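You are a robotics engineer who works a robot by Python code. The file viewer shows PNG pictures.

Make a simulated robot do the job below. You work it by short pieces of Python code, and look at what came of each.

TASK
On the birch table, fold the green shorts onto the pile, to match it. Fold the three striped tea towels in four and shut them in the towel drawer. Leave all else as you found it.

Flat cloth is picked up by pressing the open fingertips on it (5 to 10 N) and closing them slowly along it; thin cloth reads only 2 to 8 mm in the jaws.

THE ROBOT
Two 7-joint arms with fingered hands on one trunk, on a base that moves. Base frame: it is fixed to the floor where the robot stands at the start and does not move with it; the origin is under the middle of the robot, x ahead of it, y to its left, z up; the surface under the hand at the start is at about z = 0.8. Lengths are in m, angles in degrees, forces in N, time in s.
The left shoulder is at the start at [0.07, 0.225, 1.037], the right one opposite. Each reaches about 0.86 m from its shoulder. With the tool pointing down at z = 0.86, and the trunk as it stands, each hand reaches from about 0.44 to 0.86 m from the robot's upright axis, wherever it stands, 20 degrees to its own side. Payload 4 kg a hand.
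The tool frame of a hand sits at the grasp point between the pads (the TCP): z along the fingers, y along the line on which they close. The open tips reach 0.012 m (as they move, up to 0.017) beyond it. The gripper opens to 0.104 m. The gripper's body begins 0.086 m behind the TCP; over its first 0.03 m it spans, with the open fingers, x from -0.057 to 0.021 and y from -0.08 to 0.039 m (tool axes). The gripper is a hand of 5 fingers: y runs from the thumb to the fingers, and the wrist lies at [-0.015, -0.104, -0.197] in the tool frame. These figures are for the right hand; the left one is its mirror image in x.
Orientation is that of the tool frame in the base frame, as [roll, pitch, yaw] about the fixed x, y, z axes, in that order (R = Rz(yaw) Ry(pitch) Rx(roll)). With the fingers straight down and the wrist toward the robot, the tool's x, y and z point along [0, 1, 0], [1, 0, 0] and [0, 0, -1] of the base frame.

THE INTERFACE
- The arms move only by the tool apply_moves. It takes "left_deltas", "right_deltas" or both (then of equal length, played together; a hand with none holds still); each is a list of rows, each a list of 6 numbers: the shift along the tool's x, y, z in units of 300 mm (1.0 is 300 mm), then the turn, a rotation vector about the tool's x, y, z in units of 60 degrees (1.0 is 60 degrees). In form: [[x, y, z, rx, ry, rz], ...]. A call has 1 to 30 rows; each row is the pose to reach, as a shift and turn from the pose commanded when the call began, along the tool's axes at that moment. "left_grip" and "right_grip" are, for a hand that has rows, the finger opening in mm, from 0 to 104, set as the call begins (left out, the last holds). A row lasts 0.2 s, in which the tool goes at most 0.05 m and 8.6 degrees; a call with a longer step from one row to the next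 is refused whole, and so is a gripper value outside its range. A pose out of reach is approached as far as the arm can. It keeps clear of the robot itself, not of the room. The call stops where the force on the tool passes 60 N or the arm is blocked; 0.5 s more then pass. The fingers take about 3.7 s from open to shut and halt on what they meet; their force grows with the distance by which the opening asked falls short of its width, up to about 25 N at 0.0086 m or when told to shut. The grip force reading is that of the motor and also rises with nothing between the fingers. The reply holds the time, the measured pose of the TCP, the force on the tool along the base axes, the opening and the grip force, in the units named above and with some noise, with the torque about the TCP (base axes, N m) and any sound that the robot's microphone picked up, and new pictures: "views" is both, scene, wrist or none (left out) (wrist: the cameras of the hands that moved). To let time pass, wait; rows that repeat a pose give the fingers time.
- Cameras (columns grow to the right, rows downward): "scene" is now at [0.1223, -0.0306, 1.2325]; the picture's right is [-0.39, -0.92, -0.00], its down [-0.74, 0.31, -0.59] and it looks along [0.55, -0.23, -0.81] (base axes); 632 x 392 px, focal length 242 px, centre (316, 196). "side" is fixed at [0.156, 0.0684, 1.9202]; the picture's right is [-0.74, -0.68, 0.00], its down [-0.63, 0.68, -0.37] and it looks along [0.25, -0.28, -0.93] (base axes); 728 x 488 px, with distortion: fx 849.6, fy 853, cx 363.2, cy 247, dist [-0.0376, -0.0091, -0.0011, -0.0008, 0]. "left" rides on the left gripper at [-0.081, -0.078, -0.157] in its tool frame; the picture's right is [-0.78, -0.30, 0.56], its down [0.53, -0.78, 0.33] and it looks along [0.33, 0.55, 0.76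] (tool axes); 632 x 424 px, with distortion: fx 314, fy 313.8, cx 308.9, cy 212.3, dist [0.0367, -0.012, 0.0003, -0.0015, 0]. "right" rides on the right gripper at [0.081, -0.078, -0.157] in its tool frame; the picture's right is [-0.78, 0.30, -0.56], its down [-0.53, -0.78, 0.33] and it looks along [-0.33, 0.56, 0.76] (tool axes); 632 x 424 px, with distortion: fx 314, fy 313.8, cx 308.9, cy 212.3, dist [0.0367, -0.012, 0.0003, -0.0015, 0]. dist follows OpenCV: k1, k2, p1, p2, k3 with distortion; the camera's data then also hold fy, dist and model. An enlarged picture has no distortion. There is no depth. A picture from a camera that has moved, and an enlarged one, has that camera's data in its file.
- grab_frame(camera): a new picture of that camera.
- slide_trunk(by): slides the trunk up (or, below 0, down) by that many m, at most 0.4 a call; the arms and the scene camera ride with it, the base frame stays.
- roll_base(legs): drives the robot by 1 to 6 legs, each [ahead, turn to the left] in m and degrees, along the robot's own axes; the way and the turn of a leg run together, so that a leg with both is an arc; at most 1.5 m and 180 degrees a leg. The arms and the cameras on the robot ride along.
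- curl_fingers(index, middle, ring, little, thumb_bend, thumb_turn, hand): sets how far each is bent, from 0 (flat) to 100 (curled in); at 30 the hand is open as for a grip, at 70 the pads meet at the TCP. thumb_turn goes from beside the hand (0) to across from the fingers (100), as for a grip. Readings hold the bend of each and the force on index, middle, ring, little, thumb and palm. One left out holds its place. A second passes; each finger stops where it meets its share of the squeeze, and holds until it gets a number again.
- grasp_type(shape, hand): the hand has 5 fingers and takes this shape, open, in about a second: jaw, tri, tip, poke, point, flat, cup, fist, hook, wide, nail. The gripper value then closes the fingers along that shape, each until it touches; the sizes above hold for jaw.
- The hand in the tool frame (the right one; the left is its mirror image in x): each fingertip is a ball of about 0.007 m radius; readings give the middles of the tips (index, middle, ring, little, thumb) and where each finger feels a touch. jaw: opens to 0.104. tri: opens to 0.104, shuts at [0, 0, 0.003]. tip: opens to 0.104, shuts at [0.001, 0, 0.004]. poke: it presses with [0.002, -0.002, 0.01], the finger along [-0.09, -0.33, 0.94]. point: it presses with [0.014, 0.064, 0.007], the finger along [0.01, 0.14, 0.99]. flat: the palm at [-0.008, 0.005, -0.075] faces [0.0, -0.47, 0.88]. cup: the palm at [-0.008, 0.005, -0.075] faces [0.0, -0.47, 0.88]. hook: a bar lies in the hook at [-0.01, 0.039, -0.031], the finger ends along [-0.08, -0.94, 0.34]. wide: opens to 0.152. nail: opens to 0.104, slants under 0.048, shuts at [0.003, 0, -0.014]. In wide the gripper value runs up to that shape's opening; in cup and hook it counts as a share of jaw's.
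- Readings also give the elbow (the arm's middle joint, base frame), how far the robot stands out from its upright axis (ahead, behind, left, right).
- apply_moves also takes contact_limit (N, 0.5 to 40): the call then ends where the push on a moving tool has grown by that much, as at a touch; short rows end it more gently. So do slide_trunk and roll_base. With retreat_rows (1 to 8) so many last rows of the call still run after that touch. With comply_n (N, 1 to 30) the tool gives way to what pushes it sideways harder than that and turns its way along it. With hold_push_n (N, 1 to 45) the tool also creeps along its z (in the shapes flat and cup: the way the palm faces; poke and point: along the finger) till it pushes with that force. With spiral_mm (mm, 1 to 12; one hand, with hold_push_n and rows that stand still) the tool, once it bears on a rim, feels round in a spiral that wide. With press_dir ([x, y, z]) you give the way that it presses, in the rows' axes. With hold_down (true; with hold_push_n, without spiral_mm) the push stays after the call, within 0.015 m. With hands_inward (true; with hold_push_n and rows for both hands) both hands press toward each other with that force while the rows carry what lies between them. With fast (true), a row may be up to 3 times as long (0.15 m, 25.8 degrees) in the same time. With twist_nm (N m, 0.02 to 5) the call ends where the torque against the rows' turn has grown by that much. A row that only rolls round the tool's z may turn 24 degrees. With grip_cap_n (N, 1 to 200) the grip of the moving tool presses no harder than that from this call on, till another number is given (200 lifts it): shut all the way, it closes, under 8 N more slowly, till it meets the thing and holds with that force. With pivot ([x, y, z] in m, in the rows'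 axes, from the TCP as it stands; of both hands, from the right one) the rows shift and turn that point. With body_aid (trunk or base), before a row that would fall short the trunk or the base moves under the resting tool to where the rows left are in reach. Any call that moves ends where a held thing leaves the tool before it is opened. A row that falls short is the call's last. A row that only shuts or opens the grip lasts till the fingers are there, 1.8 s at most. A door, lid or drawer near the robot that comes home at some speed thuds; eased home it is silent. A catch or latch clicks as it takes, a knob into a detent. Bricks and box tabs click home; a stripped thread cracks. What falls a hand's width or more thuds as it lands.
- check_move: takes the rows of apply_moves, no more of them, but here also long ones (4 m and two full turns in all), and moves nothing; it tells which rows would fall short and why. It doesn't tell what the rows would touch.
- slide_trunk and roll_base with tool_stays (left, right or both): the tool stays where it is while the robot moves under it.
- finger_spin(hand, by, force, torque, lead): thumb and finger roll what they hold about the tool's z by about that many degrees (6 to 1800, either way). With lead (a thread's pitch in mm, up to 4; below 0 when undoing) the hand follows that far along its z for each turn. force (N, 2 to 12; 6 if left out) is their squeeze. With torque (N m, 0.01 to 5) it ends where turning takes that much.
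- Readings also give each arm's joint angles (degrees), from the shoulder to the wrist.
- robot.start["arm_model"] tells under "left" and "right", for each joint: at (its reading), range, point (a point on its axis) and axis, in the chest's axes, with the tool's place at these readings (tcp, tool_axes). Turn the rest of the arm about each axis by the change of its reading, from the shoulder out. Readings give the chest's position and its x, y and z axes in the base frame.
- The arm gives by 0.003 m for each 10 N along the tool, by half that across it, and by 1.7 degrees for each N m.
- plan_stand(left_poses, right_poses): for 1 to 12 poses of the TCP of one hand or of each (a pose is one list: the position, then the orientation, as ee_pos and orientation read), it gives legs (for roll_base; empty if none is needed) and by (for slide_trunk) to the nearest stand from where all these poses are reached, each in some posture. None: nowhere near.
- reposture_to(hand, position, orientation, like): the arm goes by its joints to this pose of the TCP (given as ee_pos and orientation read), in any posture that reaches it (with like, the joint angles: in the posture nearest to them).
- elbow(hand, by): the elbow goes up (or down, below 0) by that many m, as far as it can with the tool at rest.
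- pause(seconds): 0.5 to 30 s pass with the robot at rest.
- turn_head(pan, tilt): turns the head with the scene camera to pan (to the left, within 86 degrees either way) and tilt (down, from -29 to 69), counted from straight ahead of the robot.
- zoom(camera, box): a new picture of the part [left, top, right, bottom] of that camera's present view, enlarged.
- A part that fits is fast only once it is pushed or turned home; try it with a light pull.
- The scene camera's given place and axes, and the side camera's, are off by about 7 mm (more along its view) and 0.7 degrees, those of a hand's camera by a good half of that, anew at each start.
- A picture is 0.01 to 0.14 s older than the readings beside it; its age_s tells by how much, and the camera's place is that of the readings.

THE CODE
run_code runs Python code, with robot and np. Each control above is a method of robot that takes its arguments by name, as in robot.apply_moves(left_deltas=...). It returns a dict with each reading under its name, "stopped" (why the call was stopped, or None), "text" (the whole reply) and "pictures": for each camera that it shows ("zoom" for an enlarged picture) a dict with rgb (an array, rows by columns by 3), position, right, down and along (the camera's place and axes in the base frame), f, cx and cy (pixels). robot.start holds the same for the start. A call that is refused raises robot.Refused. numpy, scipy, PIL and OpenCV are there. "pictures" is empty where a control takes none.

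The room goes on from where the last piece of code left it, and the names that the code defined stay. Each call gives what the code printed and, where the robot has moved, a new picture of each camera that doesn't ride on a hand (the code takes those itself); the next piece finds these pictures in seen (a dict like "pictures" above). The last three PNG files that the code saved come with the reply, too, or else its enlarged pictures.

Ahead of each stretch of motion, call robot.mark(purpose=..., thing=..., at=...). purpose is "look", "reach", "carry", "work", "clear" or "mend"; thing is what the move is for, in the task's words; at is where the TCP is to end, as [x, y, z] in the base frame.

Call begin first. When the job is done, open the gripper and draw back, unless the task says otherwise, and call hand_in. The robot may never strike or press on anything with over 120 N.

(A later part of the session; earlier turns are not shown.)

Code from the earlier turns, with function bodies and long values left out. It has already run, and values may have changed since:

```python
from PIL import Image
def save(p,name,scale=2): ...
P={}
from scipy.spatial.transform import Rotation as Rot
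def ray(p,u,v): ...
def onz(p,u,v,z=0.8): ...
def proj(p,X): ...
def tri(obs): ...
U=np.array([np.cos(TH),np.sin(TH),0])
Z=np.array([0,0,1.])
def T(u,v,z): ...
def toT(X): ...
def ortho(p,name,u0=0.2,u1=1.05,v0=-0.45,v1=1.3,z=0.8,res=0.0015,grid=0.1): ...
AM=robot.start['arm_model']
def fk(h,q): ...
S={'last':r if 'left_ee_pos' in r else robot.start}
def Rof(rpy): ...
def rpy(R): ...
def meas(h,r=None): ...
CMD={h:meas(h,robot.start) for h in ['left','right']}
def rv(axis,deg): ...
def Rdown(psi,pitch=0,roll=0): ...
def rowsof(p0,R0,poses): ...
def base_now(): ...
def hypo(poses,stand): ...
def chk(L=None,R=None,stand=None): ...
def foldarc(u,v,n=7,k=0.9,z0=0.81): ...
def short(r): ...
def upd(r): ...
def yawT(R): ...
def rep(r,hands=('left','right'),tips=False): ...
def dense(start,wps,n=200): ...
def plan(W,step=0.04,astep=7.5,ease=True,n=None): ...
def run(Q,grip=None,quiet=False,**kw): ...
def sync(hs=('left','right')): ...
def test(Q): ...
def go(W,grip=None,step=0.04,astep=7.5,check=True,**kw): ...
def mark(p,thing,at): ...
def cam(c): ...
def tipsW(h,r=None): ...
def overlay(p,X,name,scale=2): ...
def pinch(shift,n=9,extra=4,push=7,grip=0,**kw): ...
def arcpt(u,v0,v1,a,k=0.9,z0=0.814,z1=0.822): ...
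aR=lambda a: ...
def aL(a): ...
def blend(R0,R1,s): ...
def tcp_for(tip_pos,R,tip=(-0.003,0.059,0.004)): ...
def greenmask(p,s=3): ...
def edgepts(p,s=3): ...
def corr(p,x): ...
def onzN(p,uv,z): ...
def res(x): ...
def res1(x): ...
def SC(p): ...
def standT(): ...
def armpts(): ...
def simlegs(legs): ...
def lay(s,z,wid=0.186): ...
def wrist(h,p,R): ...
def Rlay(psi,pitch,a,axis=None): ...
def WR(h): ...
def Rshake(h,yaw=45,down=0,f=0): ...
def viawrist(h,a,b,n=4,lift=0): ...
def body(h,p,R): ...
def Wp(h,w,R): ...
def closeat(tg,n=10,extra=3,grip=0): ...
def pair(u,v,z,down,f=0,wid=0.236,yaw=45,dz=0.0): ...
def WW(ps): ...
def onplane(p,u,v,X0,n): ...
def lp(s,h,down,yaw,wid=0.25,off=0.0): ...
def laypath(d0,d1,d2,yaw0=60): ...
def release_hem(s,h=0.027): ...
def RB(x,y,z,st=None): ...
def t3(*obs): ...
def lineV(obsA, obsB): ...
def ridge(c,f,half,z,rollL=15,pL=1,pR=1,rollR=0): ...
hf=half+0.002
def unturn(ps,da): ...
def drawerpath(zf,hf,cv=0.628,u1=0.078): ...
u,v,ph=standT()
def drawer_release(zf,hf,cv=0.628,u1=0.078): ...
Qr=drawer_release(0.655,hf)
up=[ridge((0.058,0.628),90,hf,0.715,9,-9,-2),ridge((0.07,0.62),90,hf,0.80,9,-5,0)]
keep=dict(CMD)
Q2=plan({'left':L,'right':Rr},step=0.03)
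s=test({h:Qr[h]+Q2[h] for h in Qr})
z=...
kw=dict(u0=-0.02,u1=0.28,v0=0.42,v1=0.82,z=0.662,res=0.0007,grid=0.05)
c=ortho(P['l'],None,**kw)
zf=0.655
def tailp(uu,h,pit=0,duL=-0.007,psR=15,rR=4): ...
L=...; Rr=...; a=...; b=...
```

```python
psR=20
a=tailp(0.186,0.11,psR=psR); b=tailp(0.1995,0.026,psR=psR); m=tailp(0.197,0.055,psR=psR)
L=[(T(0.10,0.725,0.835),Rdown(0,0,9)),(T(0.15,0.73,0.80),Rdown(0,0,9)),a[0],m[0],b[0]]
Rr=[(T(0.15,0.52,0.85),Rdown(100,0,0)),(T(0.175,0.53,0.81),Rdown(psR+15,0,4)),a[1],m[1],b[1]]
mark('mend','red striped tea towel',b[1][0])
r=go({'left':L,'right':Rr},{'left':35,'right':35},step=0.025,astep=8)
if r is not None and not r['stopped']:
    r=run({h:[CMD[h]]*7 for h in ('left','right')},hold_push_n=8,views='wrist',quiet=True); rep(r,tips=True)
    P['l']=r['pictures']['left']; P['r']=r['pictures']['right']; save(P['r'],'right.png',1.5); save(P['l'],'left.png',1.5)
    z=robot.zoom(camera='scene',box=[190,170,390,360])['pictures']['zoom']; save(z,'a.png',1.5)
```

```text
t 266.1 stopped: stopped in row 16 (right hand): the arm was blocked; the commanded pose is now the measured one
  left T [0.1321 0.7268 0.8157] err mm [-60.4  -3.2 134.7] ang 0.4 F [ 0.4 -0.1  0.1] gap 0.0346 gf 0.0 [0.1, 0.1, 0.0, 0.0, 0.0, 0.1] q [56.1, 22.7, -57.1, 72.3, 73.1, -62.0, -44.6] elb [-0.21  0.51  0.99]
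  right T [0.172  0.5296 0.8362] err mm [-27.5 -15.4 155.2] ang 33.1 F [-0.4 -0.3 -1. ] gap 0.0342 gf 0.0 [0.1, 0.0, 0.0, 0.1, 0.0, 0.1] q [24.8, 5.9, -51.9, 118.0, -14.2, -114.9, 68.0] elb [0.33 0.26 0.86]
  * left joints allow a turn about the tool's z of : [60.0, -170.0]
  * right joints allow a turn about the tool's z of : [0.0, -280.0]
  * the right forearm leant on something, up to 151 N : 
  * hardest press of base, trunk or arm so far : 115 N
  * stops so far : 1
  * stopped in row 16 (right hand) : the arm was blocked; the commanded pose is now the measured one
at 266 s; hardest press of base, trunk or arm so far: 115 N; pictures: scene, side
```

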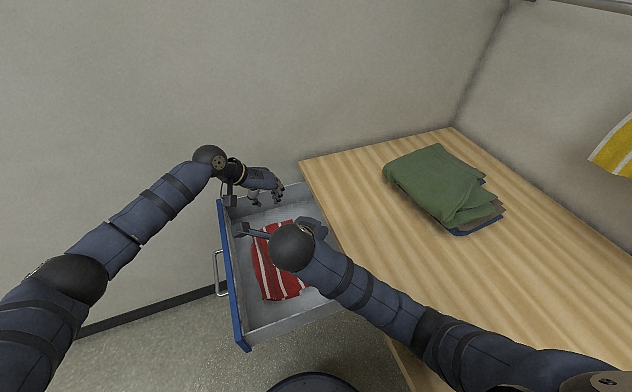

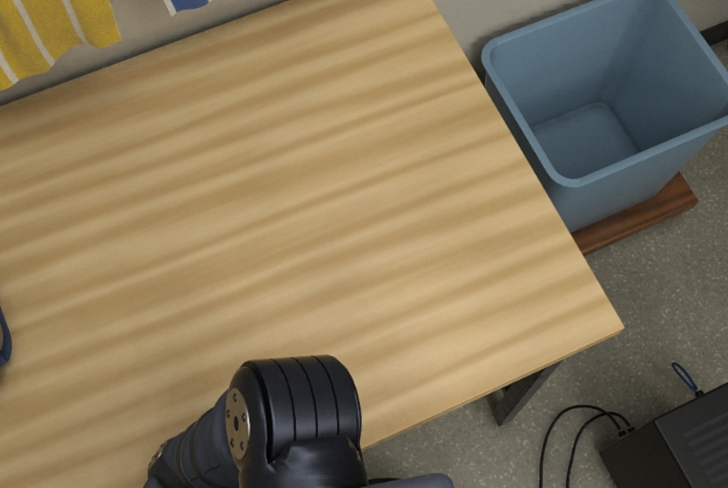

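```python
print(r['text'][:3000])
c=robot.check_move(right_deltas=rowsof(*CMD['right'],[(CMD['right'][0]+0.04*Z,CMD['right'][1])]))
for k,v in c.items(): print(k,':',v)
print(AM['right']['range'])
```

```text
clock: 266.1
left_ee_pos: [0.4045, 0.6181, 0.8157]
left_orientation: [179.6, -9.0, 67.1]
left_wrist_force: [0.3, -0.2, 0.1]
left_moment: [0.12, -0.11, -0.08]
left_finger_gap: 0.0346
left_grasp_force: 0.0
left_shape: jaw
left_bend: [57.0, 57.0, 57.0, 57.0, 58.0, 100.0]
left_finger forces: [0.1, 0.1, 0.0, 0.0, 0.0, 0.1]
left_fingertips: [[-0.0057, 0.0245, 0.0044], [0.0112, 0.0233, 0.0037], [0.0264, 0.0244, -0.0003], [0.0435, 0.027, -0.0118], [-0.0005, -0.0241, 0.003]]
left_joint angles: [56.1, 22.7, -57.1, 72.3, 73.1, -62.0, -44.6]
left_elbow: [0.008, 0.55, 0.991]
right_ee_pos: [0.3645, 0.4209, 0.8362]
right_orientation: [178.8, -3.3, 120.2]
right_wrist_force: [-0.5, -0.1, -1.0]
right_moment: [0.1, -0.2, -0.24]
right_finger_gap: 0.0342
right_grasp_force: 0.0
right_shape: jaw
right_bend: [56.0, 56.0, 56.0, 57.0, 57.0, 100.0]
right_finger forces: [0.1, 0.0, 0.0, 0.1, 0.0, 0.1]
right_fingertips: [[0.0055, 0.0249, 0.0032], [-0.0107, 0.0249, 0.0036], [-0.0275, 0.0259, -0.0002], [-0.0431, 0.0267, -0.0122], [-0.0006, -0.0248, 0.003]]
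right_joint angles: [24.8, 5.9, -51.9, 118.0, -14.2, -114.9, 68.0]
right_elbow: [0.406, 0.113, 0.861]
left joints allow a turn about the tool's z of: [60.0, -170.0]
right joints allow a turn about the tool's z of: [0.0, -280.0]
the right forearm leant on something, up to 151 N
trunk travel left (down, up): [-0.651, 0.289]
robot x, y, heading: [0.0781, 0.0799, 53.2]
stands out: [0.68, 0.27, 0.42, 0.32]
chest position: [0.078, 0.0802, 1.1554]
chest axes: [[0.5945, 0.8041, 0.002], [-0.8041, 0.5945, -0.0012], [-0.0021, -0.0009, 1.0]]
head pan, tilt: [-8.1, 48.1]
hardest press of base, trunk or arm so far: 115 N
stops so far: 1
stopped in row 16 (right hand): the arm was blocked; the commanded pose is now the measured one
stopped : None
text : every row is in reach
right fingertips at the last pose, as now bent (base frame): [[0.386, 0.44, 0.872], [0.394, 0.426, 0.871], [0.403, 0.411, 0.874], [0.412, 0.398, 0.886], [0.346, 0.41, 0.872]]
every row is in reach : 
right fingertips at the last pose, as now bent (base frame) : [[0.386, 0.44, 0.872], [0.394, 0.426, 0.871], [0.403, 0.411, 0.874], [0.412, 0.398, 0.886], [0.346, 0.41, 0.872]]
pictures : {}
[[-66.0, 170.0], [-23.0, 147.0], [-147.0, 147.0], [2.0, 144.0], [-164.0, 164.0], [-115.0, 115.0], [-172.0, 172.0]]
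at 266 s; hardest press of base, trunk or arm so far: 115 N; pictures: scene, side
```

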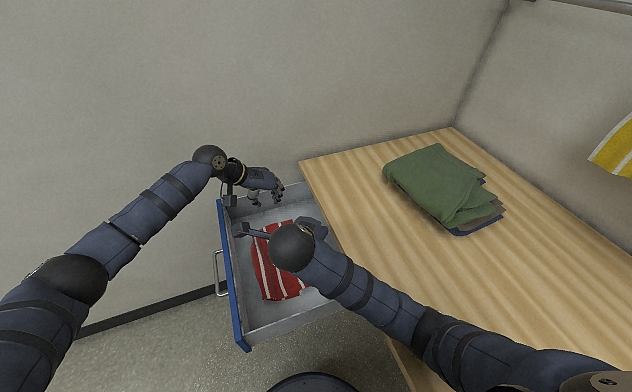

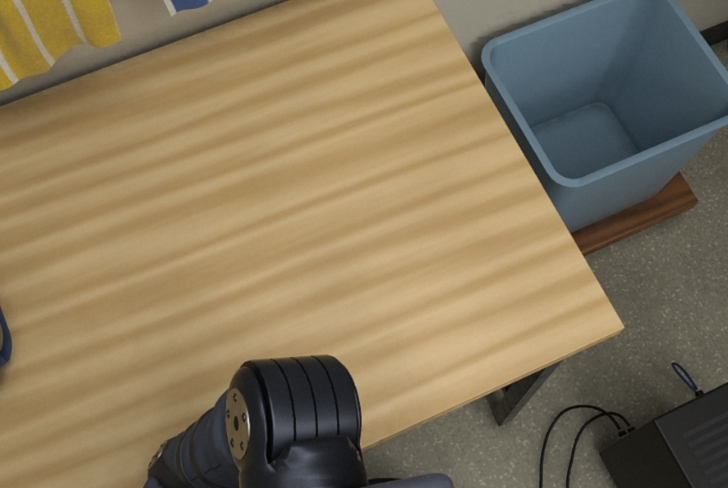

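```python
def chest(r=None):
    r=r or S['last']; return np.array(r['chest position'],float),np.array(r['chest axes'],float).T
def fkJ(h,q):
    m=AM[h]; R=np.eye(3); t=np.zeros(3); pts=[]; ax=[]
    for i in range(7):
        a=np.array(m['axis'][i],float); a/=np.linalg.norm(a); p=np.array(m['point'][i],float)
        pts.append(R@p+t); ax.append(R@a)
        Ri=Rot.from_rotvec(a*np.radians(q[i]-m['at'][i])).as_matrix()
        t=t+R@(p-Ri@p); R=R@Ri
    tcp=R@np.array(m['tcp'])+t; Rt=R@np.array(m['tool_axes']).T
    J=np.array([np.r_[np.cross(a,tcp-p),a] for a,p in zip(ax,pts)]).T
    return tcp,Rt,np.array(pts),J
def ikstep(h,q,p,R,W=None,it=6):
    W=np.ones(7) if W is None else W
    for _ in range(it):
        t,Rt,pts,J=fkJ(h,q)
        e=np.r_[p-t,Rot.from_matrix(R@Rt.T).as_rotvec()]
        if np.linalg.norm(e)<2e-4: break
        JW=J*W; q=q+np.degrees(W*(JW.T@np.linalg.solve(JW@JW.T+1e-5*np.eye(6),e)))
    return q
def swivel_scan(h,q0,p,R,n=40,d=4):
    c,Rc=chest(); pc=Rc.T@(p-c); Rr=Rc.T@R; out={}
    q00=ikstep(h,np.array(q0,float),pc,Rr,it=30)
    for sg in (1,-1):
        q=q00.copy(); prev=None
        for i in range(n):
            t,Rt,pts,J=fkJ(h,q); nv=np.linalg.svd(J)[2][-1]
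            if prev is None: nv=nv*np.sign(nv[2])*sg
            elif nv@prev<0: nv=-nv
            prev=nv; out[sg*i]=(q.copy(),toT(Rc@pts[3]+c))
            q=ikstep(h,q+d*nv,pc,Rr)
    return [out[k] for k in sorted(out)]
c,Rc=chest()
for h in ('left','right'):
    t,Rt,pts,J=fkJ(h,S['last'][h+'_joint angles']); print(h,toT(Rc@t+c).round(3),toT(meas(h)[0]).round(3),[toT(Rc@p+c).round(3) for p in pts[[1,3,5]]],toT(S['last'][h+'_elbow']).round(3))
for q,e in swivel_scan('right',S['last']['right_joint angles'],*CMD['right'],n=45,d=5)[::3]: print(q.round(0),e.round(3))
```

```text
left [0.132 0.726 0.815] [0.132 0.727 0.816] [array([-0.162,  0.225,  1.155]), array([-0.208,  0.508,  0.991]), array([0.026, 0.711, 1.012])] [-0.207  0.51   0.991]
right [0.172 0.53  0.836] [0.172 0.53  0.836] [array([0.276, 0.119, 1.156]), array([0.329, 0.261, 0.862]), array([0.128, 0.427, 1.03 ])] [0.33  0.262 0.861]
[ 126.  -20. -149.  118.   67.  -46.  166.] [0.218 0.397 1.325]
[ 121.  -12. -144.  118.   65.  -55.  160.] [0.264 0.412 1.309]
[ 115.   -5. -139.  118.   62.  -64.  155.] [0.307 0.423 1.284]
[ 109.    2. -133.  118.   59.  -72.  150.] [0.346 0.428 1.252]
[ 102.    7. -127.  118.   55.  -80.  145.] [0.378 0.428 1.215]
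[  95.   12. -120.  118.   50.  -87.  139.] [0.403 0.424 1.176]
[  87.   16. -112.  118.   46.  -94.  133.] [0.421 0.415 1.135]
[  80.   18. -105.  118.   40. -100.  127.] [0.432 0.404 1.094]
[  72.   20.  -97.  118.   35. -105.  121.] [0.437 0.39  1.055]
[  64.   20.  -89.  118.   28. -109.  114.] [0.435 0.374 1.017]
[  56.   20.  -82.  118.   22. -112.  106.] [0.428 0.356 0.982]
[  49.   18.  -75.  118.   14. -114.   99.] [0.415 0.337 0.95 ]
[  42.   16.  -68.  118.    7. -116.   90.] [0.398 0.317 0.921]
[  35.   13.  -61.  118.   -1. -116.   82.] [0.377 0.296 0.896]
[  29.    9.  -55.  118.   -9. -115.   74.] [0.35  0.275 0.874]
[  23.    4.  -50.  118.  -16. -114.   65.] [0.32  0.254 0.857]
[  17.   -1.  -44.  118.  -24. -111.   57.] [0.284 0.232 0.845]
[  12.   -7.  -39.  118.  -31. -107.   49.] [0.245 0.212 0.84 ]
[   7.  -14.  -34.  118.  -38. -102.   41.] [0.203 0.192 0.842]
[  2. -21. -30. 118. -44. -96.  34.] [0.158 0.176 0.852]
[ -3. -29. -26. 118. -50. -89.  28.] [0.114 0.162 0.871]
[ -7. -38. -22. 118. -54. -81.  21.] [0.071 0.154 0.898]
[-12. -46. -19. 118. -58. -73.  16.] [0.033 0.15  0.933]
[-16. -55. -16. 118. -62. -64.  10.] [0.001 0.152 0.974]
[-21. -64. -14. 118. -65. -55.   5.] [-0.023  0.159  1.02 ]
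[-27. -73. -13. 118. -67. -46.   0.] [-0.038  0.171  1.066]
[-36. -81. -17. 118. -68. -39.  -4.] [-0.045  0.184  1.105]
[-47. -84. -25. 118. -68. -35.  -7.] [-0.045  0.192  1.126]
[-58. -86. -34. 118. -68. -33.  -8.] [-0.045  0.196  1.135]
[-69. -87. -45. 118. -68. -32.  -9.] [-0.045  0.198  1.141]
at 266 s; hardest press of base, trunk or arm so far: 115 N; pictures: none, as the robot has not moved
```

```python
def simarm(h,q0,poses,W=None,k=0,qr=None,ch=None,sub=2):
    c,Rc=ch or chest(); q=np.array(q0,float); out=[]
    t,Rt,_,_=fkJ(h,q); p0,R0=t,Rt
    for p,R in poses:
        p1,R1=Rc.T@(p-c),Rc.T@R
        for s in range(1,sub+1):
            q=ikstep(h,q,p0+(p1-p0)*s/sub,blend(R0,R1,s/sub),W)
            if k:
                J=fkJ(h,q)[3]; nv=np.linalg.svd(J)[2][-1]; q=q+nv*(nv@(np.array(qr)-q))*k/sub
        q=ikstep(h,q,p1,R1,W); p0,R0=p1,R1
        out.append((q.copy(),toT(Rc@fkJ(h,q)[2][3]+c)))
    return out
def poseq(h,q):
    c,Rc=chest(); t,Rt,_,_=fkJ(h,q); return Rc@t+c,Rc@Rt
def interp(a,b,n=12): return [(a[0]+(b[0]-a[0])*s,blend(a[1],b[1],s)) for s in np.linspace(0,1,n+1)[1:]]
DR=[[46.5,50.4,-59.8,130.3,33.6,-88.9,66.7],[60.1,17.6,-68.3,80.2,86.9,-68,-47],[62.6,18.4,-66.3,84.2,87.4,-71.3,-42.6],[76.2,27.9,-54.8,99.6,104.5,-89,-33],[44.3,14.3,-75,80.8,71,-60.2,-48.8],[49.6,29.1,-63.9,111.1,67.9,-66.8,-16.1],[24.8,5.9,-51.9,118,-14.2,-114.9,68]]
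DL=[[24.7,26.4,-35.1,131.9,20.4,-107.9,42.7],[32.1,8,-44.4,49.2,120.7,-48.5,-105.7],None,[20.7,33.2,-32.9,57.6,129.8,-68.8,-111.5],[51.9,47.4,-46.8,100.4,93.4,-68.4,-47.1],[66.8,10.3,-53.6,37.8,83,-65.9,-71.3],[68.4,12.3,-52.6,43.7,81.7,-69.6,-65.9],[79.8,16.2,-52.6,69.4,78.7,-80.9,-32.1],[48,21.6,-59.7,59.7,71.7,-53.7,-57.5],[53.9,34.3,-55.4,88.6,69.4,-64.5,-29.2],[56.1,22.7,-57.1,72.3,73.1,-62,-44.6]]
for h,D in (('right',DR),('left',DL)):
    for a,b in zip(D[:-1],D[1:]):
        if a is None or b is None: continue
        o=simarm(h,a,interp(poseq(h,a),poseq(h,b)))
        c,Rc=chest(); print(h,'pred',o[-1][0].round(0),o[-1][1].round(2),'true',np.round(b),toT(Rc@fkJ(h,b)[2][3]+c).round(2))
```

```text
right pred [ 62.  18. -71.  80.  89. -66. -47.] [0.43 0.38 1.01] true [ 60.  18. -68.  80.  87. -68. -47.] [0.42 0.37 1.  ]
right pred [ 63.  19. -67.  84.  88. -71. -43.] [0.43 0.38 1.02] true [ 63.  18. -66.  84.  87. -71. -43.] [0.43 0.38 1.02]
right pred [ 77.  28. -55. 100. 105. -89. -33.] [0.48 0.37 1.1 ] true [ 76.  28. -55. 100. 104. -89. -33.] [0.48 0.37 1.1 ]
right pred [ 46.  15. -78.  81.  73. -58. -48.] [0.39 0.33 0.93] true [ 44.  14. -75.  81.  71. -60. -49.] [0.39 0.33 0.93]
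right pred [ 49.  29. -64. 111.  68. -67. -16.] [0.47 0.31 0.97] true [ 50.  29. -64. 111.  68. -67. -16.] [0.47 0.31 0.97]
right pred [  32.   11.  -59.  118.   -4. -116.   78.] [0.36 0.29 0.89] true [  25.    6.  -52.  118.  -14. -115.   68.] [0.33 0.26 0.86]
left pred [  32.    8.  -45.   49.  122.  -48. -106.] [-0.15  0.42  0.89] true [  32.    8.  -44.   49.  121.  -48. -106.] [-0.15  0.41  0.88]
left pred [ 54.  49. -50. 100.  95. -66. -47.] [-0.35  0.47  1.03] true [ 52.  47. -47. 100.  93. -68. -47.] [-0.34  0.47  1.02]
left pred [ 67.  11. -55.  38.  85. -65. -71.] [-0.13  0.53  1.04] true [ 67.  10. -54.  38.  83. -66. -71.] [-0.13  0.53  1.04]
left pred [ 69.  13. -54.  44.  83. -69. -66.] [-0.14  0.54  1.05] true [ 68.  12. -53.  44.  82. -70. -66.] [-0.14  0.54  1.05]
left pred [ 80.  16. -52.  69.  79. -81. -32.] [-0.16  0.55  1.11] true [ 80.  16. -53.  69.  79. -81. -32.] [-0.16  0.55  1.11]
left pred [ 48.  22. -60.  60.  72. -53. -57.] [-0.21  0.48  0.95] true [ 48.  22. -60.  60.  72. -54. -58.] [-0.21  0.48  0.95]
left pred [ 53.  34. -55.  89.  69. -65. -29.] [-0.27  0.49  1.  ] true [ 54.  34. -55.  89.  69. -64. -29.] [-0.27  0.49  1.  ]
left pred [ 56.  23. -57.  72.  73. -62. -45.] [-0.21  0.51  0.99] true [ 56.  23. -57.  72.  73. -62. -45.] [-0.21  0.51  0.99]
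at 266 s; hardest press of base, trunk or arm so far: 115 N; pictures: none, as the robot has not moved
```

```python
BOX={'table':((0.272,-0.345,0.768),(0.975,0.91,0.801)),'wallL':((-3,0.893,0),(3,2,3)),'wallB':((0.975,-3,0),(2,2,3)),'pile':((0.51,0.43,0.8),(0.84,0.78,0.885)),
     'rail':((0.845,-0.36,1.252),(0.875,0.9,1.282)),'dfront':((-0.025,0.40,0.64),(-0.002,0.835,0.768)),'dnear':((-0.01,0.405,0.645),(0.28,0.415,0.76)),'dfar':((-0.01,0.822,0.645),(0.28,0.835,0.76))}
def bdist(X):
    X=np.atleast_2d(X); best=(9,None)
    for k,(lo,hi) in BOX.items():
        d=np.linalg.norm(np.maximum(0,np.maximum(np.array(lo)-X,X-np.array(hi))),axis=1)
        yield k,d
def armclear(h,q,ch=None):
    c,Rc=ch or chest(); t,Rt,pts,_=fkJ(h,q); sh,el,wr=[toT(Rc@pts[i]+c) for i in (1,3,5)]; sx=1 if h=='right' else -1
    tp=lambda a: toT(Rc@(t+Rt@np.array([sx*a[0],a[1],a[2]]))+c)
    X=[sh+(el-sh)*s for s in np.linspace(0.3,1,5)]+[el+(wr-el)*s for s in np.linspace(0.15,1,7)]+[tp((0.081,-0.078,-0.157)),tp((-0.015,-0.06,-0.14)),tp((-0.015,-0.03,-0.09))]
    rad=np.r_[[0.062]*5,np.linspace(0.06,0.045,7),0.028,0.04,0.045]
    best=(9,None,None)
    for k,d in bdist(np.array(X)):
        d=d-rad; i=int(d.argmin())
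        if d[i]<best[0]: best=(round(float(d[i]),3),k,i)
    return best
def limm(h,q):
    rg=np.array(AM[h]['range']); m=np.minimum(q-rg[:,0],rg[:,1]-q); return round(float(m.min()),1),int(m.argmin())+1
def predict(Q,q0=None,ch=None,verbose=False):
    res={}
    for h in Q:
        o=simarm(h,(q0 or {}).get(h,S['last'][h+'_joint angles']),Q[h],ch=ch)
        cl=[armclear(h,q,ch) for q,e in o]; lm=[limm(h,q) for q,e in o]
        i=min(range(len(o)),key=lambda i:cl[i][0]); j=min(range(len(o)),key=lambda i:lm[i][0])
        res[h]=dict(clear=cl[i],row=i,lim=lm[j],limrow=j,q=o[-1][0].round(0),elb=o[-1][1].round(3),minz=round(min(e[2] for q,e in o),3))
        if verbose:
            for k,(q,e) in enumerate(o): print(h,k,q.round(0),e.round(3),cl[k],lm[k])
    return res
q=np.array(S['last']['right_joint angles']); print('now',armclear('right',q))
p0,R0=CMD['right']
for nm,(p,R) in {'turn back':(p0,rv(Z,20)@R0),'turn+left':(p0+T(0,0.02,0),rv(Z,20)@R0),'pitch':(p0,R0@rv([1,0,0],-15)),'fwd':(p0+T(0,0.04,0),R0)}.items():
    o=simarm('right',q,interp((p0,R0),(p,R),4)); print(nm,[(round(a[5]),round(e[2],3)) for a,e in o])
for ps_ in (20,35):
    print('psi',ps_)
    bb=tailp(0.1995,0.012,psR=ps_)[1]
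    qq=simarm('right',q,interp((p0,R0),bb))[-1][0]
    for qa,e in swivel_scan('right',qq,*bb,n=36,d=5)[::3]:
        if e[2]>0.85 and e[0]>0.2: print(qa.round(0),e.round(3),armclear('right',qa))
```

```text
now (-0.001, 'table', 4)
turn back [(-112, np.float64(0.863)), (-109, np.float64(0.864)), (-106, np.float64(0.866)), (-103, np.float64(0.868))]
turn+left [(-111, np.float64(0.864)), (-108, np.float64(0.866)), (-105, np.float64(0.869)), (-102, np.float64(0.872))]
pitch [(-113, np.float64(0.862)), (-113, np.float64(0.861)), (-112, np.float64(0.861)), (-111, np.float64(0.861))]
fwd [(-113, np.float64(0.865)), (-112, np.float64(0.867)), (-111, np.float64(0.87)), (-110, np.float64(0.873))]
psi 20
[  84.   -7. -143.   86.   67.  -72.  168.] [0.299 0.446 1.108] (0.049, 'table', 14)
[  79.   -2. -135.   86.   60.  -79.  164.] [0.327 0.437 1.082] (0.049, 'table', 14)
[  74.    3. -127.   86.   53.  -85.  160.] [0.349 0.425 1.054] (0.049, 'table', 14)
[  68.    6. -118.   86.   46.  -91.  155.] [0.366 0.409 1.025] (0.049, 'table', 14)
[  62.    9. -110.   86.   38.  -96.  150.] [0.377 0.39  0.996] (0.049, 'table', 14)
[  55.   11. -101.   86.   30. -100.  144.] [0.381 0.37  0.968] (0.049, 'table', 14)
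[  49.   12.  -93.   86.   22. -103.  138.] [0.38  0.348 0.941] (0.049, 'table', 14)
[  43.   12.  -84.   86.   14. -105.  131.] [0.374 0.326 0.917] (0.038, 'table', 7)
[  36.   11.  -76.   86.    6. -106.  124.] [0.363 0.303 0.895] (0.027, 'table', 7)
[  30.    9.  -68.   86.   -3. -106.  118.] [0.347 0.281 0.876] (0.013, 'table', 5)
[  25.    6.  -60.   86.  -12. -105.  111.] [0.327 0.259 0.861] (-0.002, 'table', 4)
psi 35
[  88.   -8. -148.   92.   58.  -65.  165.] [0.296 0.448 1.126] (0.041, 'table', 14)
[  83.   -2. -140.   92.   52.  -72.  160.] [0.329 0.441 1.101] (0.041, 'table', 14)
[  78.    4. -132.   92.   47.  -78.  155.] [0.357 0.429 1.073] (0.041, 'table', 14)
[  72.    8. -124.   92.   40.  -84.  149.] [0.378 0.413 1.043] (0.041, 'table', 14)
[  66.   12. -116.   92.   34.  -88.  143.] [0.393 0.393 1.013] (0.041, 'table', 14)
[  59.   14. -107.   92.   27.  -92.  136.] [0.402 0.372 0.984] (0.041, 'table', 14)
[ 52.  16. -98.  92.  20. -95. 130.] [0.405 0.349 0.956] (0.041, 'table', 14)
[ 45.  16. -90.  92.  13. -97. 123.] [0.401 0.325 0.929] (0.041, 'table', 14)
[ 38.  16. -81.  92.   6. -98. 116.] [0.393 0.3   0.905] (0.031, 'table', 7)
[ 32.  14. -72.  92.  -2. -98. 109.] [0.378 0.276 0.883] (0.018, 'table', 7)
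[ 25.  12. -64.  92.  -9. -98. 102.] [0.359 0.251 0.865] (0.002, 'table', 4)
at 266 s; hardest press of base, trunk or arm so far: 115 N; pictures: none, as the robot has not moved
```

```python
_test0=globals().get('_test0',test)
def test(Q,minclear=0.025,minlim=3):
    s=_test0(Q); pr=predict(Q); S['pred']=pr
    for h,d in pr.items():
        if d['clear'][0]<minclear or d['lim'][0]<minlim: s[h+' arm']=d
    return s
Q={'right':interp((p0,R0),(p0+T(0,0.028,0),rv(Z,4)@R0),3)}
pr=predict(Q,verbose=True); print(_test0(Q))
mark('mend','right arm off the table',Q['right'][-1][0])
r=run(Q)
if toT(r['right_elbow'])[2]>0.864:
    r=upd(robot.elbow(hand='right',by=0.22)); rep(r,['right']); print(armclear('right',np.array(r['right_joint angles'])))
```

```text
right 0 [  26.    6.  -51.  116.  -13. -113.   67.] [0.331 0.265 0.865] (0.002, 'table', 4) (2.2, 6)
right 1 [  27.    6.  -50.  115.  -11. -111.   66.] [0.333 0.27  0.867] (0.004, 'table', 4) (3.8, 6)
right 2 [  27.    6.  -50.  114.  -10. -110.   65.] [0.333 0.274 0.87 ] (0.007, 'table', 4) (5.4, 6)
{}
t 267.1 stopped: None
  right T [0.1743 0.5603 0.8356] err mm [0.5 0.3 0.6] ang 0.4 F [-0.1 -2.  -0.9] gap 0.0342 gf 0.1 [0.0, 0.0, 0.1, 0.0, 0.0, 0.0] q [27.4, 5.7, -50.2, 113.7, -11.0, -110.2, 64.7] elb [0.33 0.28 0.87]
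  * right joints allow a turn about the tool's z of : [10.0, -270.0]
  * the right forearm leant on something, up to 17 N : 
  * hardest press of base, trunk or arm so far : 115 N
  * stops so far : 1
t 269.1 stopped: None
  right T [0.174  0.5598 0.8356] err mm [ 0.2 -0.2  0.6] ang 0.4 F [-0.6 -0.7 -0.3] gap 0.0342 gf 0.0 [0.0, 0.1, 0.0, 0.0, 0.0, 0.0] q [78.9, 18.8, -102.6, 113.9, 38.5, -95.9, 119.6] elb [0.44 0.4  1.09]
  * hardest press of base, trunk or arm so far : 115 N
  * stops so far : 1
(0.113, 'table', 14)
at 269 s; hardest press of base, trunk or arm so far: 115 N; pictures: scene, side
```

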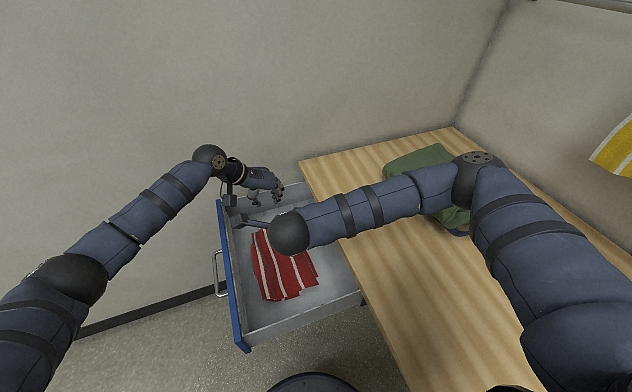

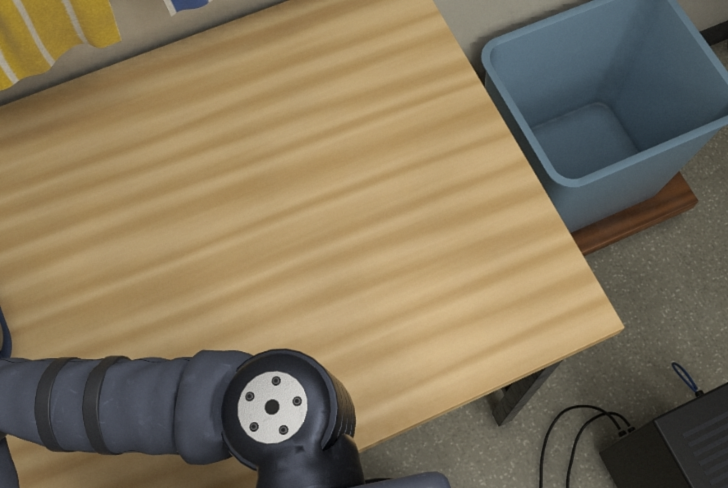

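```python
psR=22
a=tailp(0.186,0.11,psR=psR); b=tailp(0.1995,0.026,psR=psR); m=tailp(0.197,0.055,psR=psR)
W=WW([a,m,b])
rest=[tailp(0.19,0.01,psR=psR),tailp(0.16,0.07,psR=psR),tailp(0.07,0.15,psR=psR),tailp(0.02,0.13,-5,psR=psR),tailp(0.128,0.024,-15,psR=psR)]
Qa=plan(WW([a,m,b]+rest),step=0.025); s=test(Qa); print(s); print(S['pred'])
if not s:
    mark('mend','red striped tea towel',b[1][0])
    r=go(W,step=0.022,astep=7)
    if r is not None and not r['stopped']:
        r=run({h:[CMD[h]]*7 for h in ('left','right')},hold_push_n=8,views='wrist',quiet=True); rep(r,tips=True)
        P['l']=r['pictures']['left']; P['r']=r['pictures']['right']; save(P['r'],'right.png',1.5); save(P['l'],'left.png',1.5)
        z=robot.zoom(camera='scene',box=[190,170,390,360])['pictures']['zoom']; save(z,'a.png',1.5)
```

```text
{'left arm': {'clear': (0.021, 'dfront', 14), 'row': 22, 'lim': (27.8, 2), 'limrow': 8, 'q': array([ 54.,  11., -65.,  50.,  64., -58., -50.]), 'elb': array([-0.142,  0.499,  0.969]), 'minz': np.float64(0.955)}, 'right arm': {'clear': (0.027, 'dfront', 14), 'row': 21, 'lim': (-2.4, 6), 'limrow': 16, 'q': array([ 57.,   8., -97.,  86.,  40., -92., 142.]), 'elb': array([0.369, 0.382, 0.974]), 'minz': np.float64(0.974)}}
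{'left': {'clear': (0.021, 'dfront', 14), 'row': 22, 'lim': (27.8, 2), 'limrow': 8, 'q': array([ 54.,  11., -65.,  50.,  64., -58., -50.]), 'elb': array([-0.142,  0.499,  0.969]), 'minz': np.float64(0.955)}, 'right': {'clear': (0.027, 'dfront', 14), 'row': 21, 'lim': (-2.4, 6), 'limrow': 16, 'q': array([ 57.,   8., -97.,  86.,  40., -92., 142.]), 'elb': array([0.369, 0.382, 0.974]), 'minz': np.float64(0.974)}}
at 269 s; hardest press of base, trunk or arm so far: 115 N; pictures: scene, side
```

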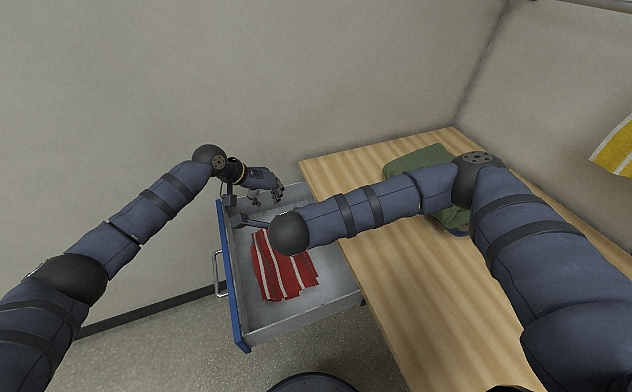

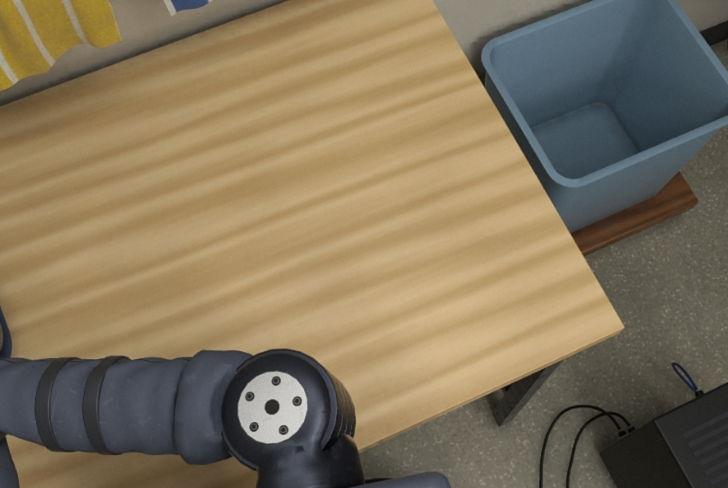

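```python
for pit,rR in ((-15,4),(-20,8),(-20,12)):
    rest=[tailp(0.19,0.01,psR=psR),tailp(0.16,0.07,pit*0.7,psR=psR,rR=rR),tailp(0.07,0.15,pit,psR=psR,rR=rR),tailp(0.02,0.13,pit,psR=psR,rR=rR),tailp(0.06,0.095,pit,psR=psR,rR=rR),tailp(0.128,0.024,pit,psR=psR,rR=rR)]
    Qa=plan(WW([a,m,b]+rest),step=0.025); s=test(Qa); print(pit,rR,list(s)); print(S['pred'])
```

```text
-15 4 []
{'left': {'clear': (0.046, 'dfar', 14), 'row': 9, 'lim': (27.9, 2), 'limrow': 8, 'q': array([ 54.,  11., -66.,  50.,  64., -57., -50.]), 'elb': array([-0.142,  0.501,  0.971]), 'minz': np.float64(0.959)}, 'right': {'clear': (0.048, 'table', 14), 'row': 8, 'lim': (5.9, 6), 'limrow': 4, 'q': array([ 58.,   8., -99.,  86.,  42., -91., 143.]), 'elb': array([0.369, 0.386, 0.979]), 'minz': np.float64(0.979)}}
-20 8 []
{'left': {'clear': (0.046, 'dfar', 14), 'row': 9, 'lim': (27.9, 2), 'limrow': 8, 'q': array([ 56.,   9., -69.,  46.,  62., -60., -48.]), 'elb': array([-0.125,  0.504,  0.978]), 'minz': np.float64(0.959)}, 'right': {'clear': (0.049, 'table', 14), 'row': 7, 'lim': (5.9, 6), 'limrow': 4, 'q': array([ 57.,  12., -97.,  90.,  41., -86., 144.]), 'elb': array([0.39 , 0.375, 0.976]), 'minz': np.float64(0.976)}}
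-20 12 []
{'left': {'clear': (0.046, 'dfar', 14), 'row': 9, 'lim': (27.8, 2), 'limrow': 8, 'q': array([ 56.,   9., -69.,  46.,  62., -60., -48.]), 'elb': array([-0.125,  0.504,  0.978]), 'minz': np.float64(0.959)}, 'right': {'clear': (0.049, 'table', 14), 'row': 7, 'lim': (5.9, 6), 'limrow': 4, 'q': array([ 57.,  13., -98.,  92.,  37., -85., 148.]), 'elb': array([0.397, 0.37 , 0.974]), 'minz': np.float64(0.974)}}
at 269 s; hardest press of base, trunk or arm so far: 115 N; pictures: scene, side
```

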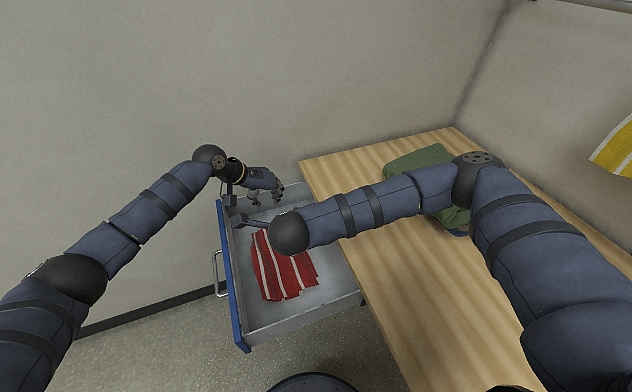

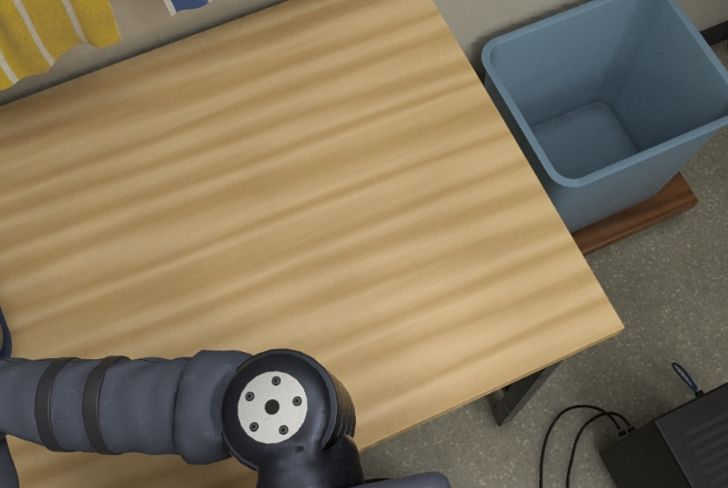

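```python
a=tailp(0.184,0.11,psR=36); m=tailp(0.196,0.055,psR=25)
mark('mend','red striped tea towel',b[1][0])
r=go(WW([a,m,b]),step=0.02,astep=6); print(S['pred'])
if r is not None and not r['stopped']:
    r=run({h:[CMD[h]]*7 for h in ('left','right')},hold_push_n=8,views='wrist',quiet=True); rep(r,tips=True)
    P['l']=r['pictures']['left']; P['r']=r['pictures']['right']; save(P['r'],'right.png',1.5); save(P['l'],'left.png',1.5)
    z=robot.zoom(camera='scene',box=[190,170,390,360])['pictures']['zoom']; save(z,'a.png',1.5)
```

```text
t 271.5 stopped: None
  left T [0.1919 0.7284 0.6809] err mm [-0.6 -1.6 -0.1] ang 0.4 F [0.8 1.9 2.8] gap 0.0346 gf 0.1 [0.0, 0.0, 0.0, 0.0, 0.1, 0.1] q [51.6, 5.1, -58.0, 41.8, 72.8, -48.5, -62.0] elb [-0.11  0.49  0.96]
  right T [0.2003 0.5449 0.6813] err mm [ 0.8 -0.1  0.3] ang 0.4 F [ 0.2 -0.2  0.8] gap 0.0342 gf 0.1 [0.0, 0.0, 0.0, 0.0, 0.0, 0.0] q [59.8, 11.2, -105.1, 89.5, 34.1, -99.4, 145.9] elb [0.39 0.38 0.99]
  * left joints allow a turn about the tool's z of : [10.0, -70.0]
  * right joints allow a turn about the tool's z of : [50.0, -360.0]
  * hardest press of base, trunk or arm so far : 115 N
  * stops so far : 1
{'left': {'clear': (0.047, 'dfar', 14), 'row': 9, 'lim': (28.2, 2), 'limrow': 9, 'q': array([ 52.,   5., -59.,  41.,  74., -48., -62.]), 'elb': array([-0.11 ,  0.489,  0.96 ]), 'minz': np.float64(0.96)}, 'right': {'clear': (0.047, 'table', 14), 'row': 9, 'lim': (12.5, 6), 'limrow': 4, 'q': array([  60.,   11., -105.,   90.,   34.,  -99.,  145.]), 'elb': array([0.388, 0.383, 0.985]), 'minz': np.float64(0.985)}}
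t 273.5 stopped: None
  left T [0.1925 0.73   0.6728] err mm [ 0.7 -0.5  2.8] ang 0.0 F [ 0.1 -0.6  4.8] gap 0.0358 gf 0.0 [3.5, 0.0, 0.0, 0.0, 0.0, 0.0] q [51.6, 3.6, -57.2, 38.1, 73.8, -47.6, -65.2] elb [-0.1   0.49  0.96]
    tips [[np.float64(0.215), np.float64(0.725), np.float64(0.669)], [np.float64(0.216), np.float64(0.742), np.float64(0.671)], [np.float64(0.217), np.float64(0.756), np.float64(0.677)], [np.float64(0.22), np.float64(0.771), np.float64(0.691)], [np.float64(0.168), np.float64(0.73), np.float64(0.67)]]
  right T [0.1991 0.5455 0.6745] err mm [-0.7 -0.7  3.3] ang 0.0 F [ 0.5 -0.6  7. ] gap 0.0358 gf 0.0 [0.1, 0.0, 0.0, 0.0, 0.0, 0.0] q [59.1, 11.0, -105.2, 88.2, 33.5, -98.2, 145.6] elb [0.39 0.38 0.98]
    tips [[np.float64(0.22), np.float64(0.56), np.float64(0.672)], [np.float64(0.226), np.float64(0.545), np.float64(0.67)], [np.float64(0.233), np.float64(0.53), np.float64(0.673)], [np.float64(0.24), np.float64(0.515), np.float64(0.684)], [np.float64(0.176), np.float64(0.536), np.float64(0.672)]]
  * left_mean force : [0.48, -0.48, 2.64]
  * left_touch : [[-0.0102, 0.0239, 0.0106], None, None, None, None]
  * right_mean force : [0.28, -0.65, 4.2]
  * left joints allow a turn about the tool's z of : [10.0, -70.0]
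  * right joints allow a turn about the tool's z of : [60.0, -360.0]
  * hardest press of base, trunk or arm so far : 115 N
  * stops so far : 1
at 274 s; hardest press of base, trunk or arm so far: 115 N; pictures: scene, side, right.png, left.png, a.png
```

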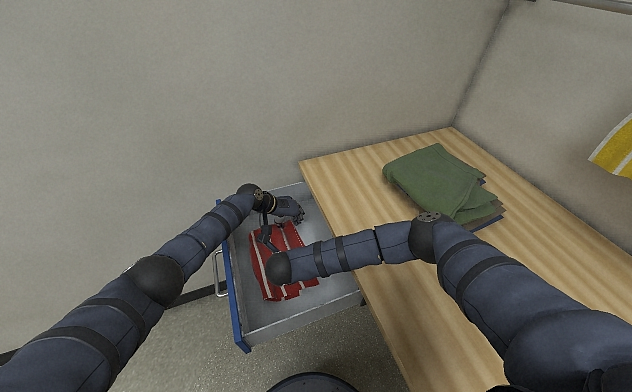

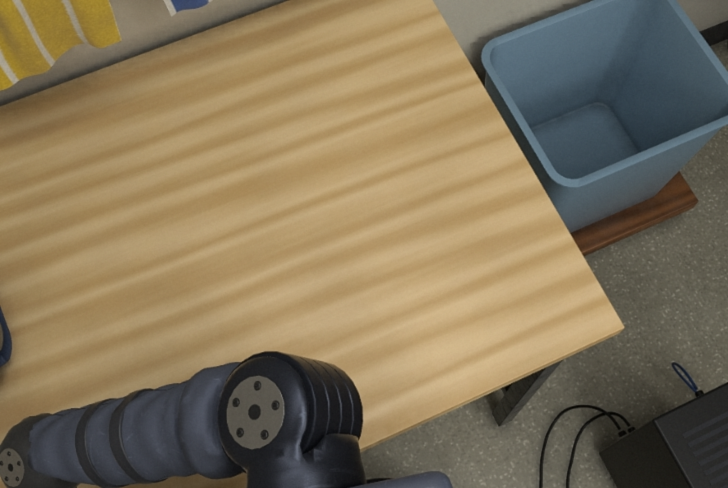

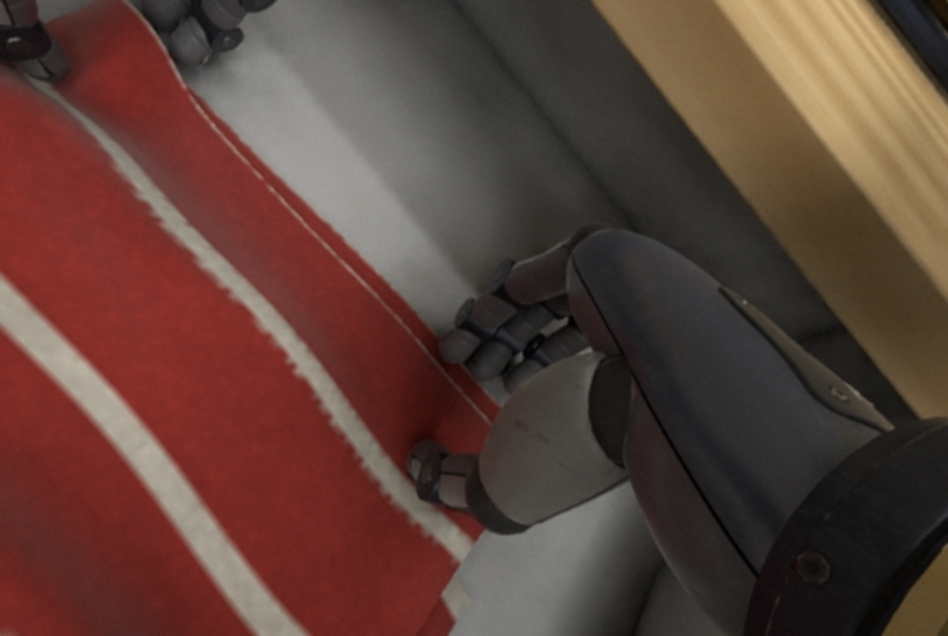

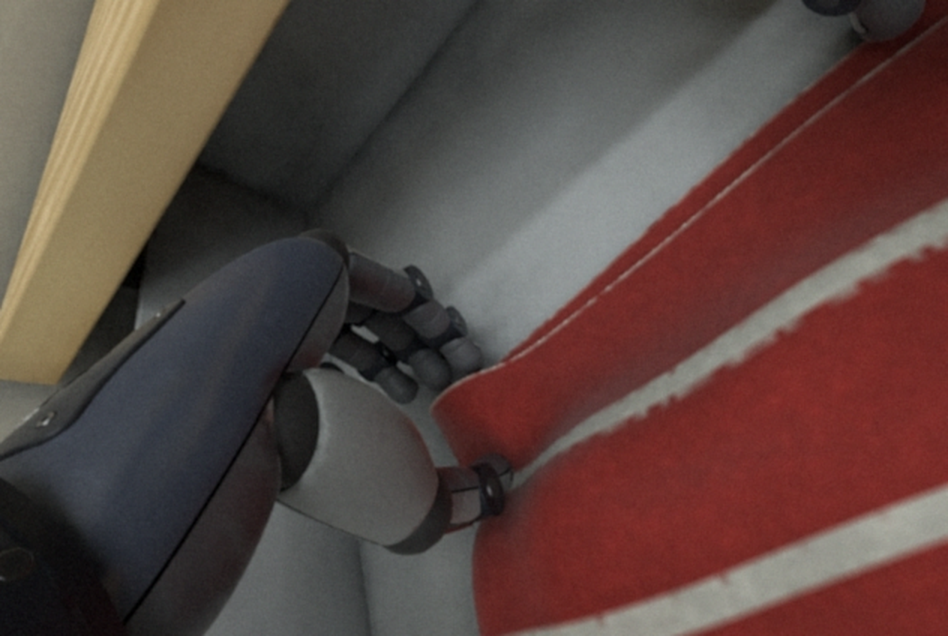

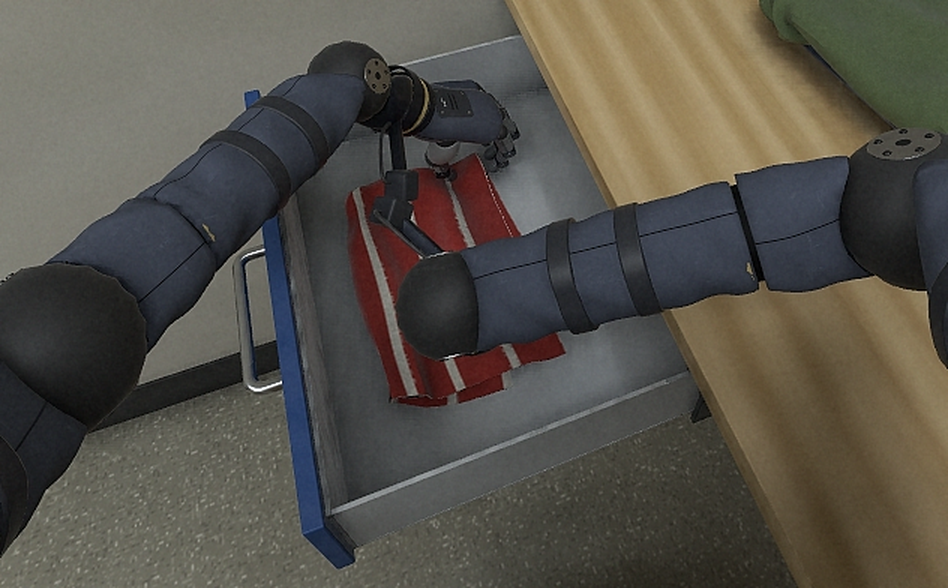

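```python
zf=0.662
r=pinch({'left':-0.010*U,'right':-0.010*CMD['right'][1][:,1]},n=7,extra=3,push=8)
if not r['stopped']:
    ps=[tailp(0.182,0.04,-5,psR=psR),tailp(0.15,0.085,-13,psR=psR,rR=6),tailp(0.10,0.125,-18,psR=psR,rR=8)]
    r=go(WW(ps),step=0.016,astep=5,views='wrist')
    P['l']=r['pictures']['left']; P['r']=r['pictures']['right']; save(P['r'],'right.png',1.5); save(P['l'],'left.png',1.5)
    z=robot.zoom(camera='scene',box=[190,170,390,360])['pictures']['zoom']; save(z,'a.png',1.5)
```

```text
t 276.0 stopped: None
  left T [0.1835 0.7306 0.6739] err mm [1.7 0.  3.9] ang 0.2 F [ 0.4 -1.6  9. ] gap 0.0 gf 24.7 [0.0, 0.0, 0.0, 0.0, 0.0, 0.0] q [51.0, 5.2, -57.0, 40.2, 73.7, -48.0, -64.9] elb [-0.11  0.49  0.96]
  right T [0.1893 0.5434 0.6755] err mm [-1.2  0.9  4.3] ang 0.6 F [-0.9  2.9  7.6] gap 0.0 gf 25.1 [0.0, 0.1, 0.1, 0.0, 0.1, 0.0] q [58.6, 9.6, -105.0, 87.9, 33.0, -99.3, 146.4] elb [0.38 0.38 0.98]
  * left_mean force : [1.48, -1.41, 8.75]
  * right_mean force : [0.79, 1.84, 7.35]
  * left joints allow a turn about the tool's z of : [10.0, -70.0]
  * right joints allow a turn about the tool's z of : [50.0, -360.0]
  * hardest press of base, trunk or arm so far : 115 N
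  * stops so far : 1
t 278.8 stopped: None
  left T [0.0932 0.7304 0.7872] err mm [0.2 0.4 0.2] ang 0.6 F [ 1.5 -3.3 -0.2] gap 0.0 gf 24.6 [0.0, 0.0, 0.1, 0.0, 0.0, 0.0] q [59.7, 19.5, -62.7, 67.4, 63.6, -73.3, -41.2] elb [-0.18  0.52  1.  ]
  right T [0.0989 0.5454 0.7874] err mm [-1.1  0.4  0.4] ang 0.5 F [ 0.3  2.3 -0.7] gap 0.0 gf 25.0 [0.1, 0.0, 0.0, 0.0, 0.0, 0.0] q [64.1, 8.4, -89.9, 98.5, 47.9, -102.1, 146.5] elb [0.37 0.4  1.01]
  * left joints allow a turn about the tool's z of : [50.0, -90.0]
  * right joints allow a turn about the tool's z of : [40.0, -360.0]
  * hardest press of base, trunk or arm so far : 115 N
  * stops so far : 1
at 279 s; hardest press of base, trunk or arm so far: 115 N; pictures: scene, side, right.png, left.png, a.png
```

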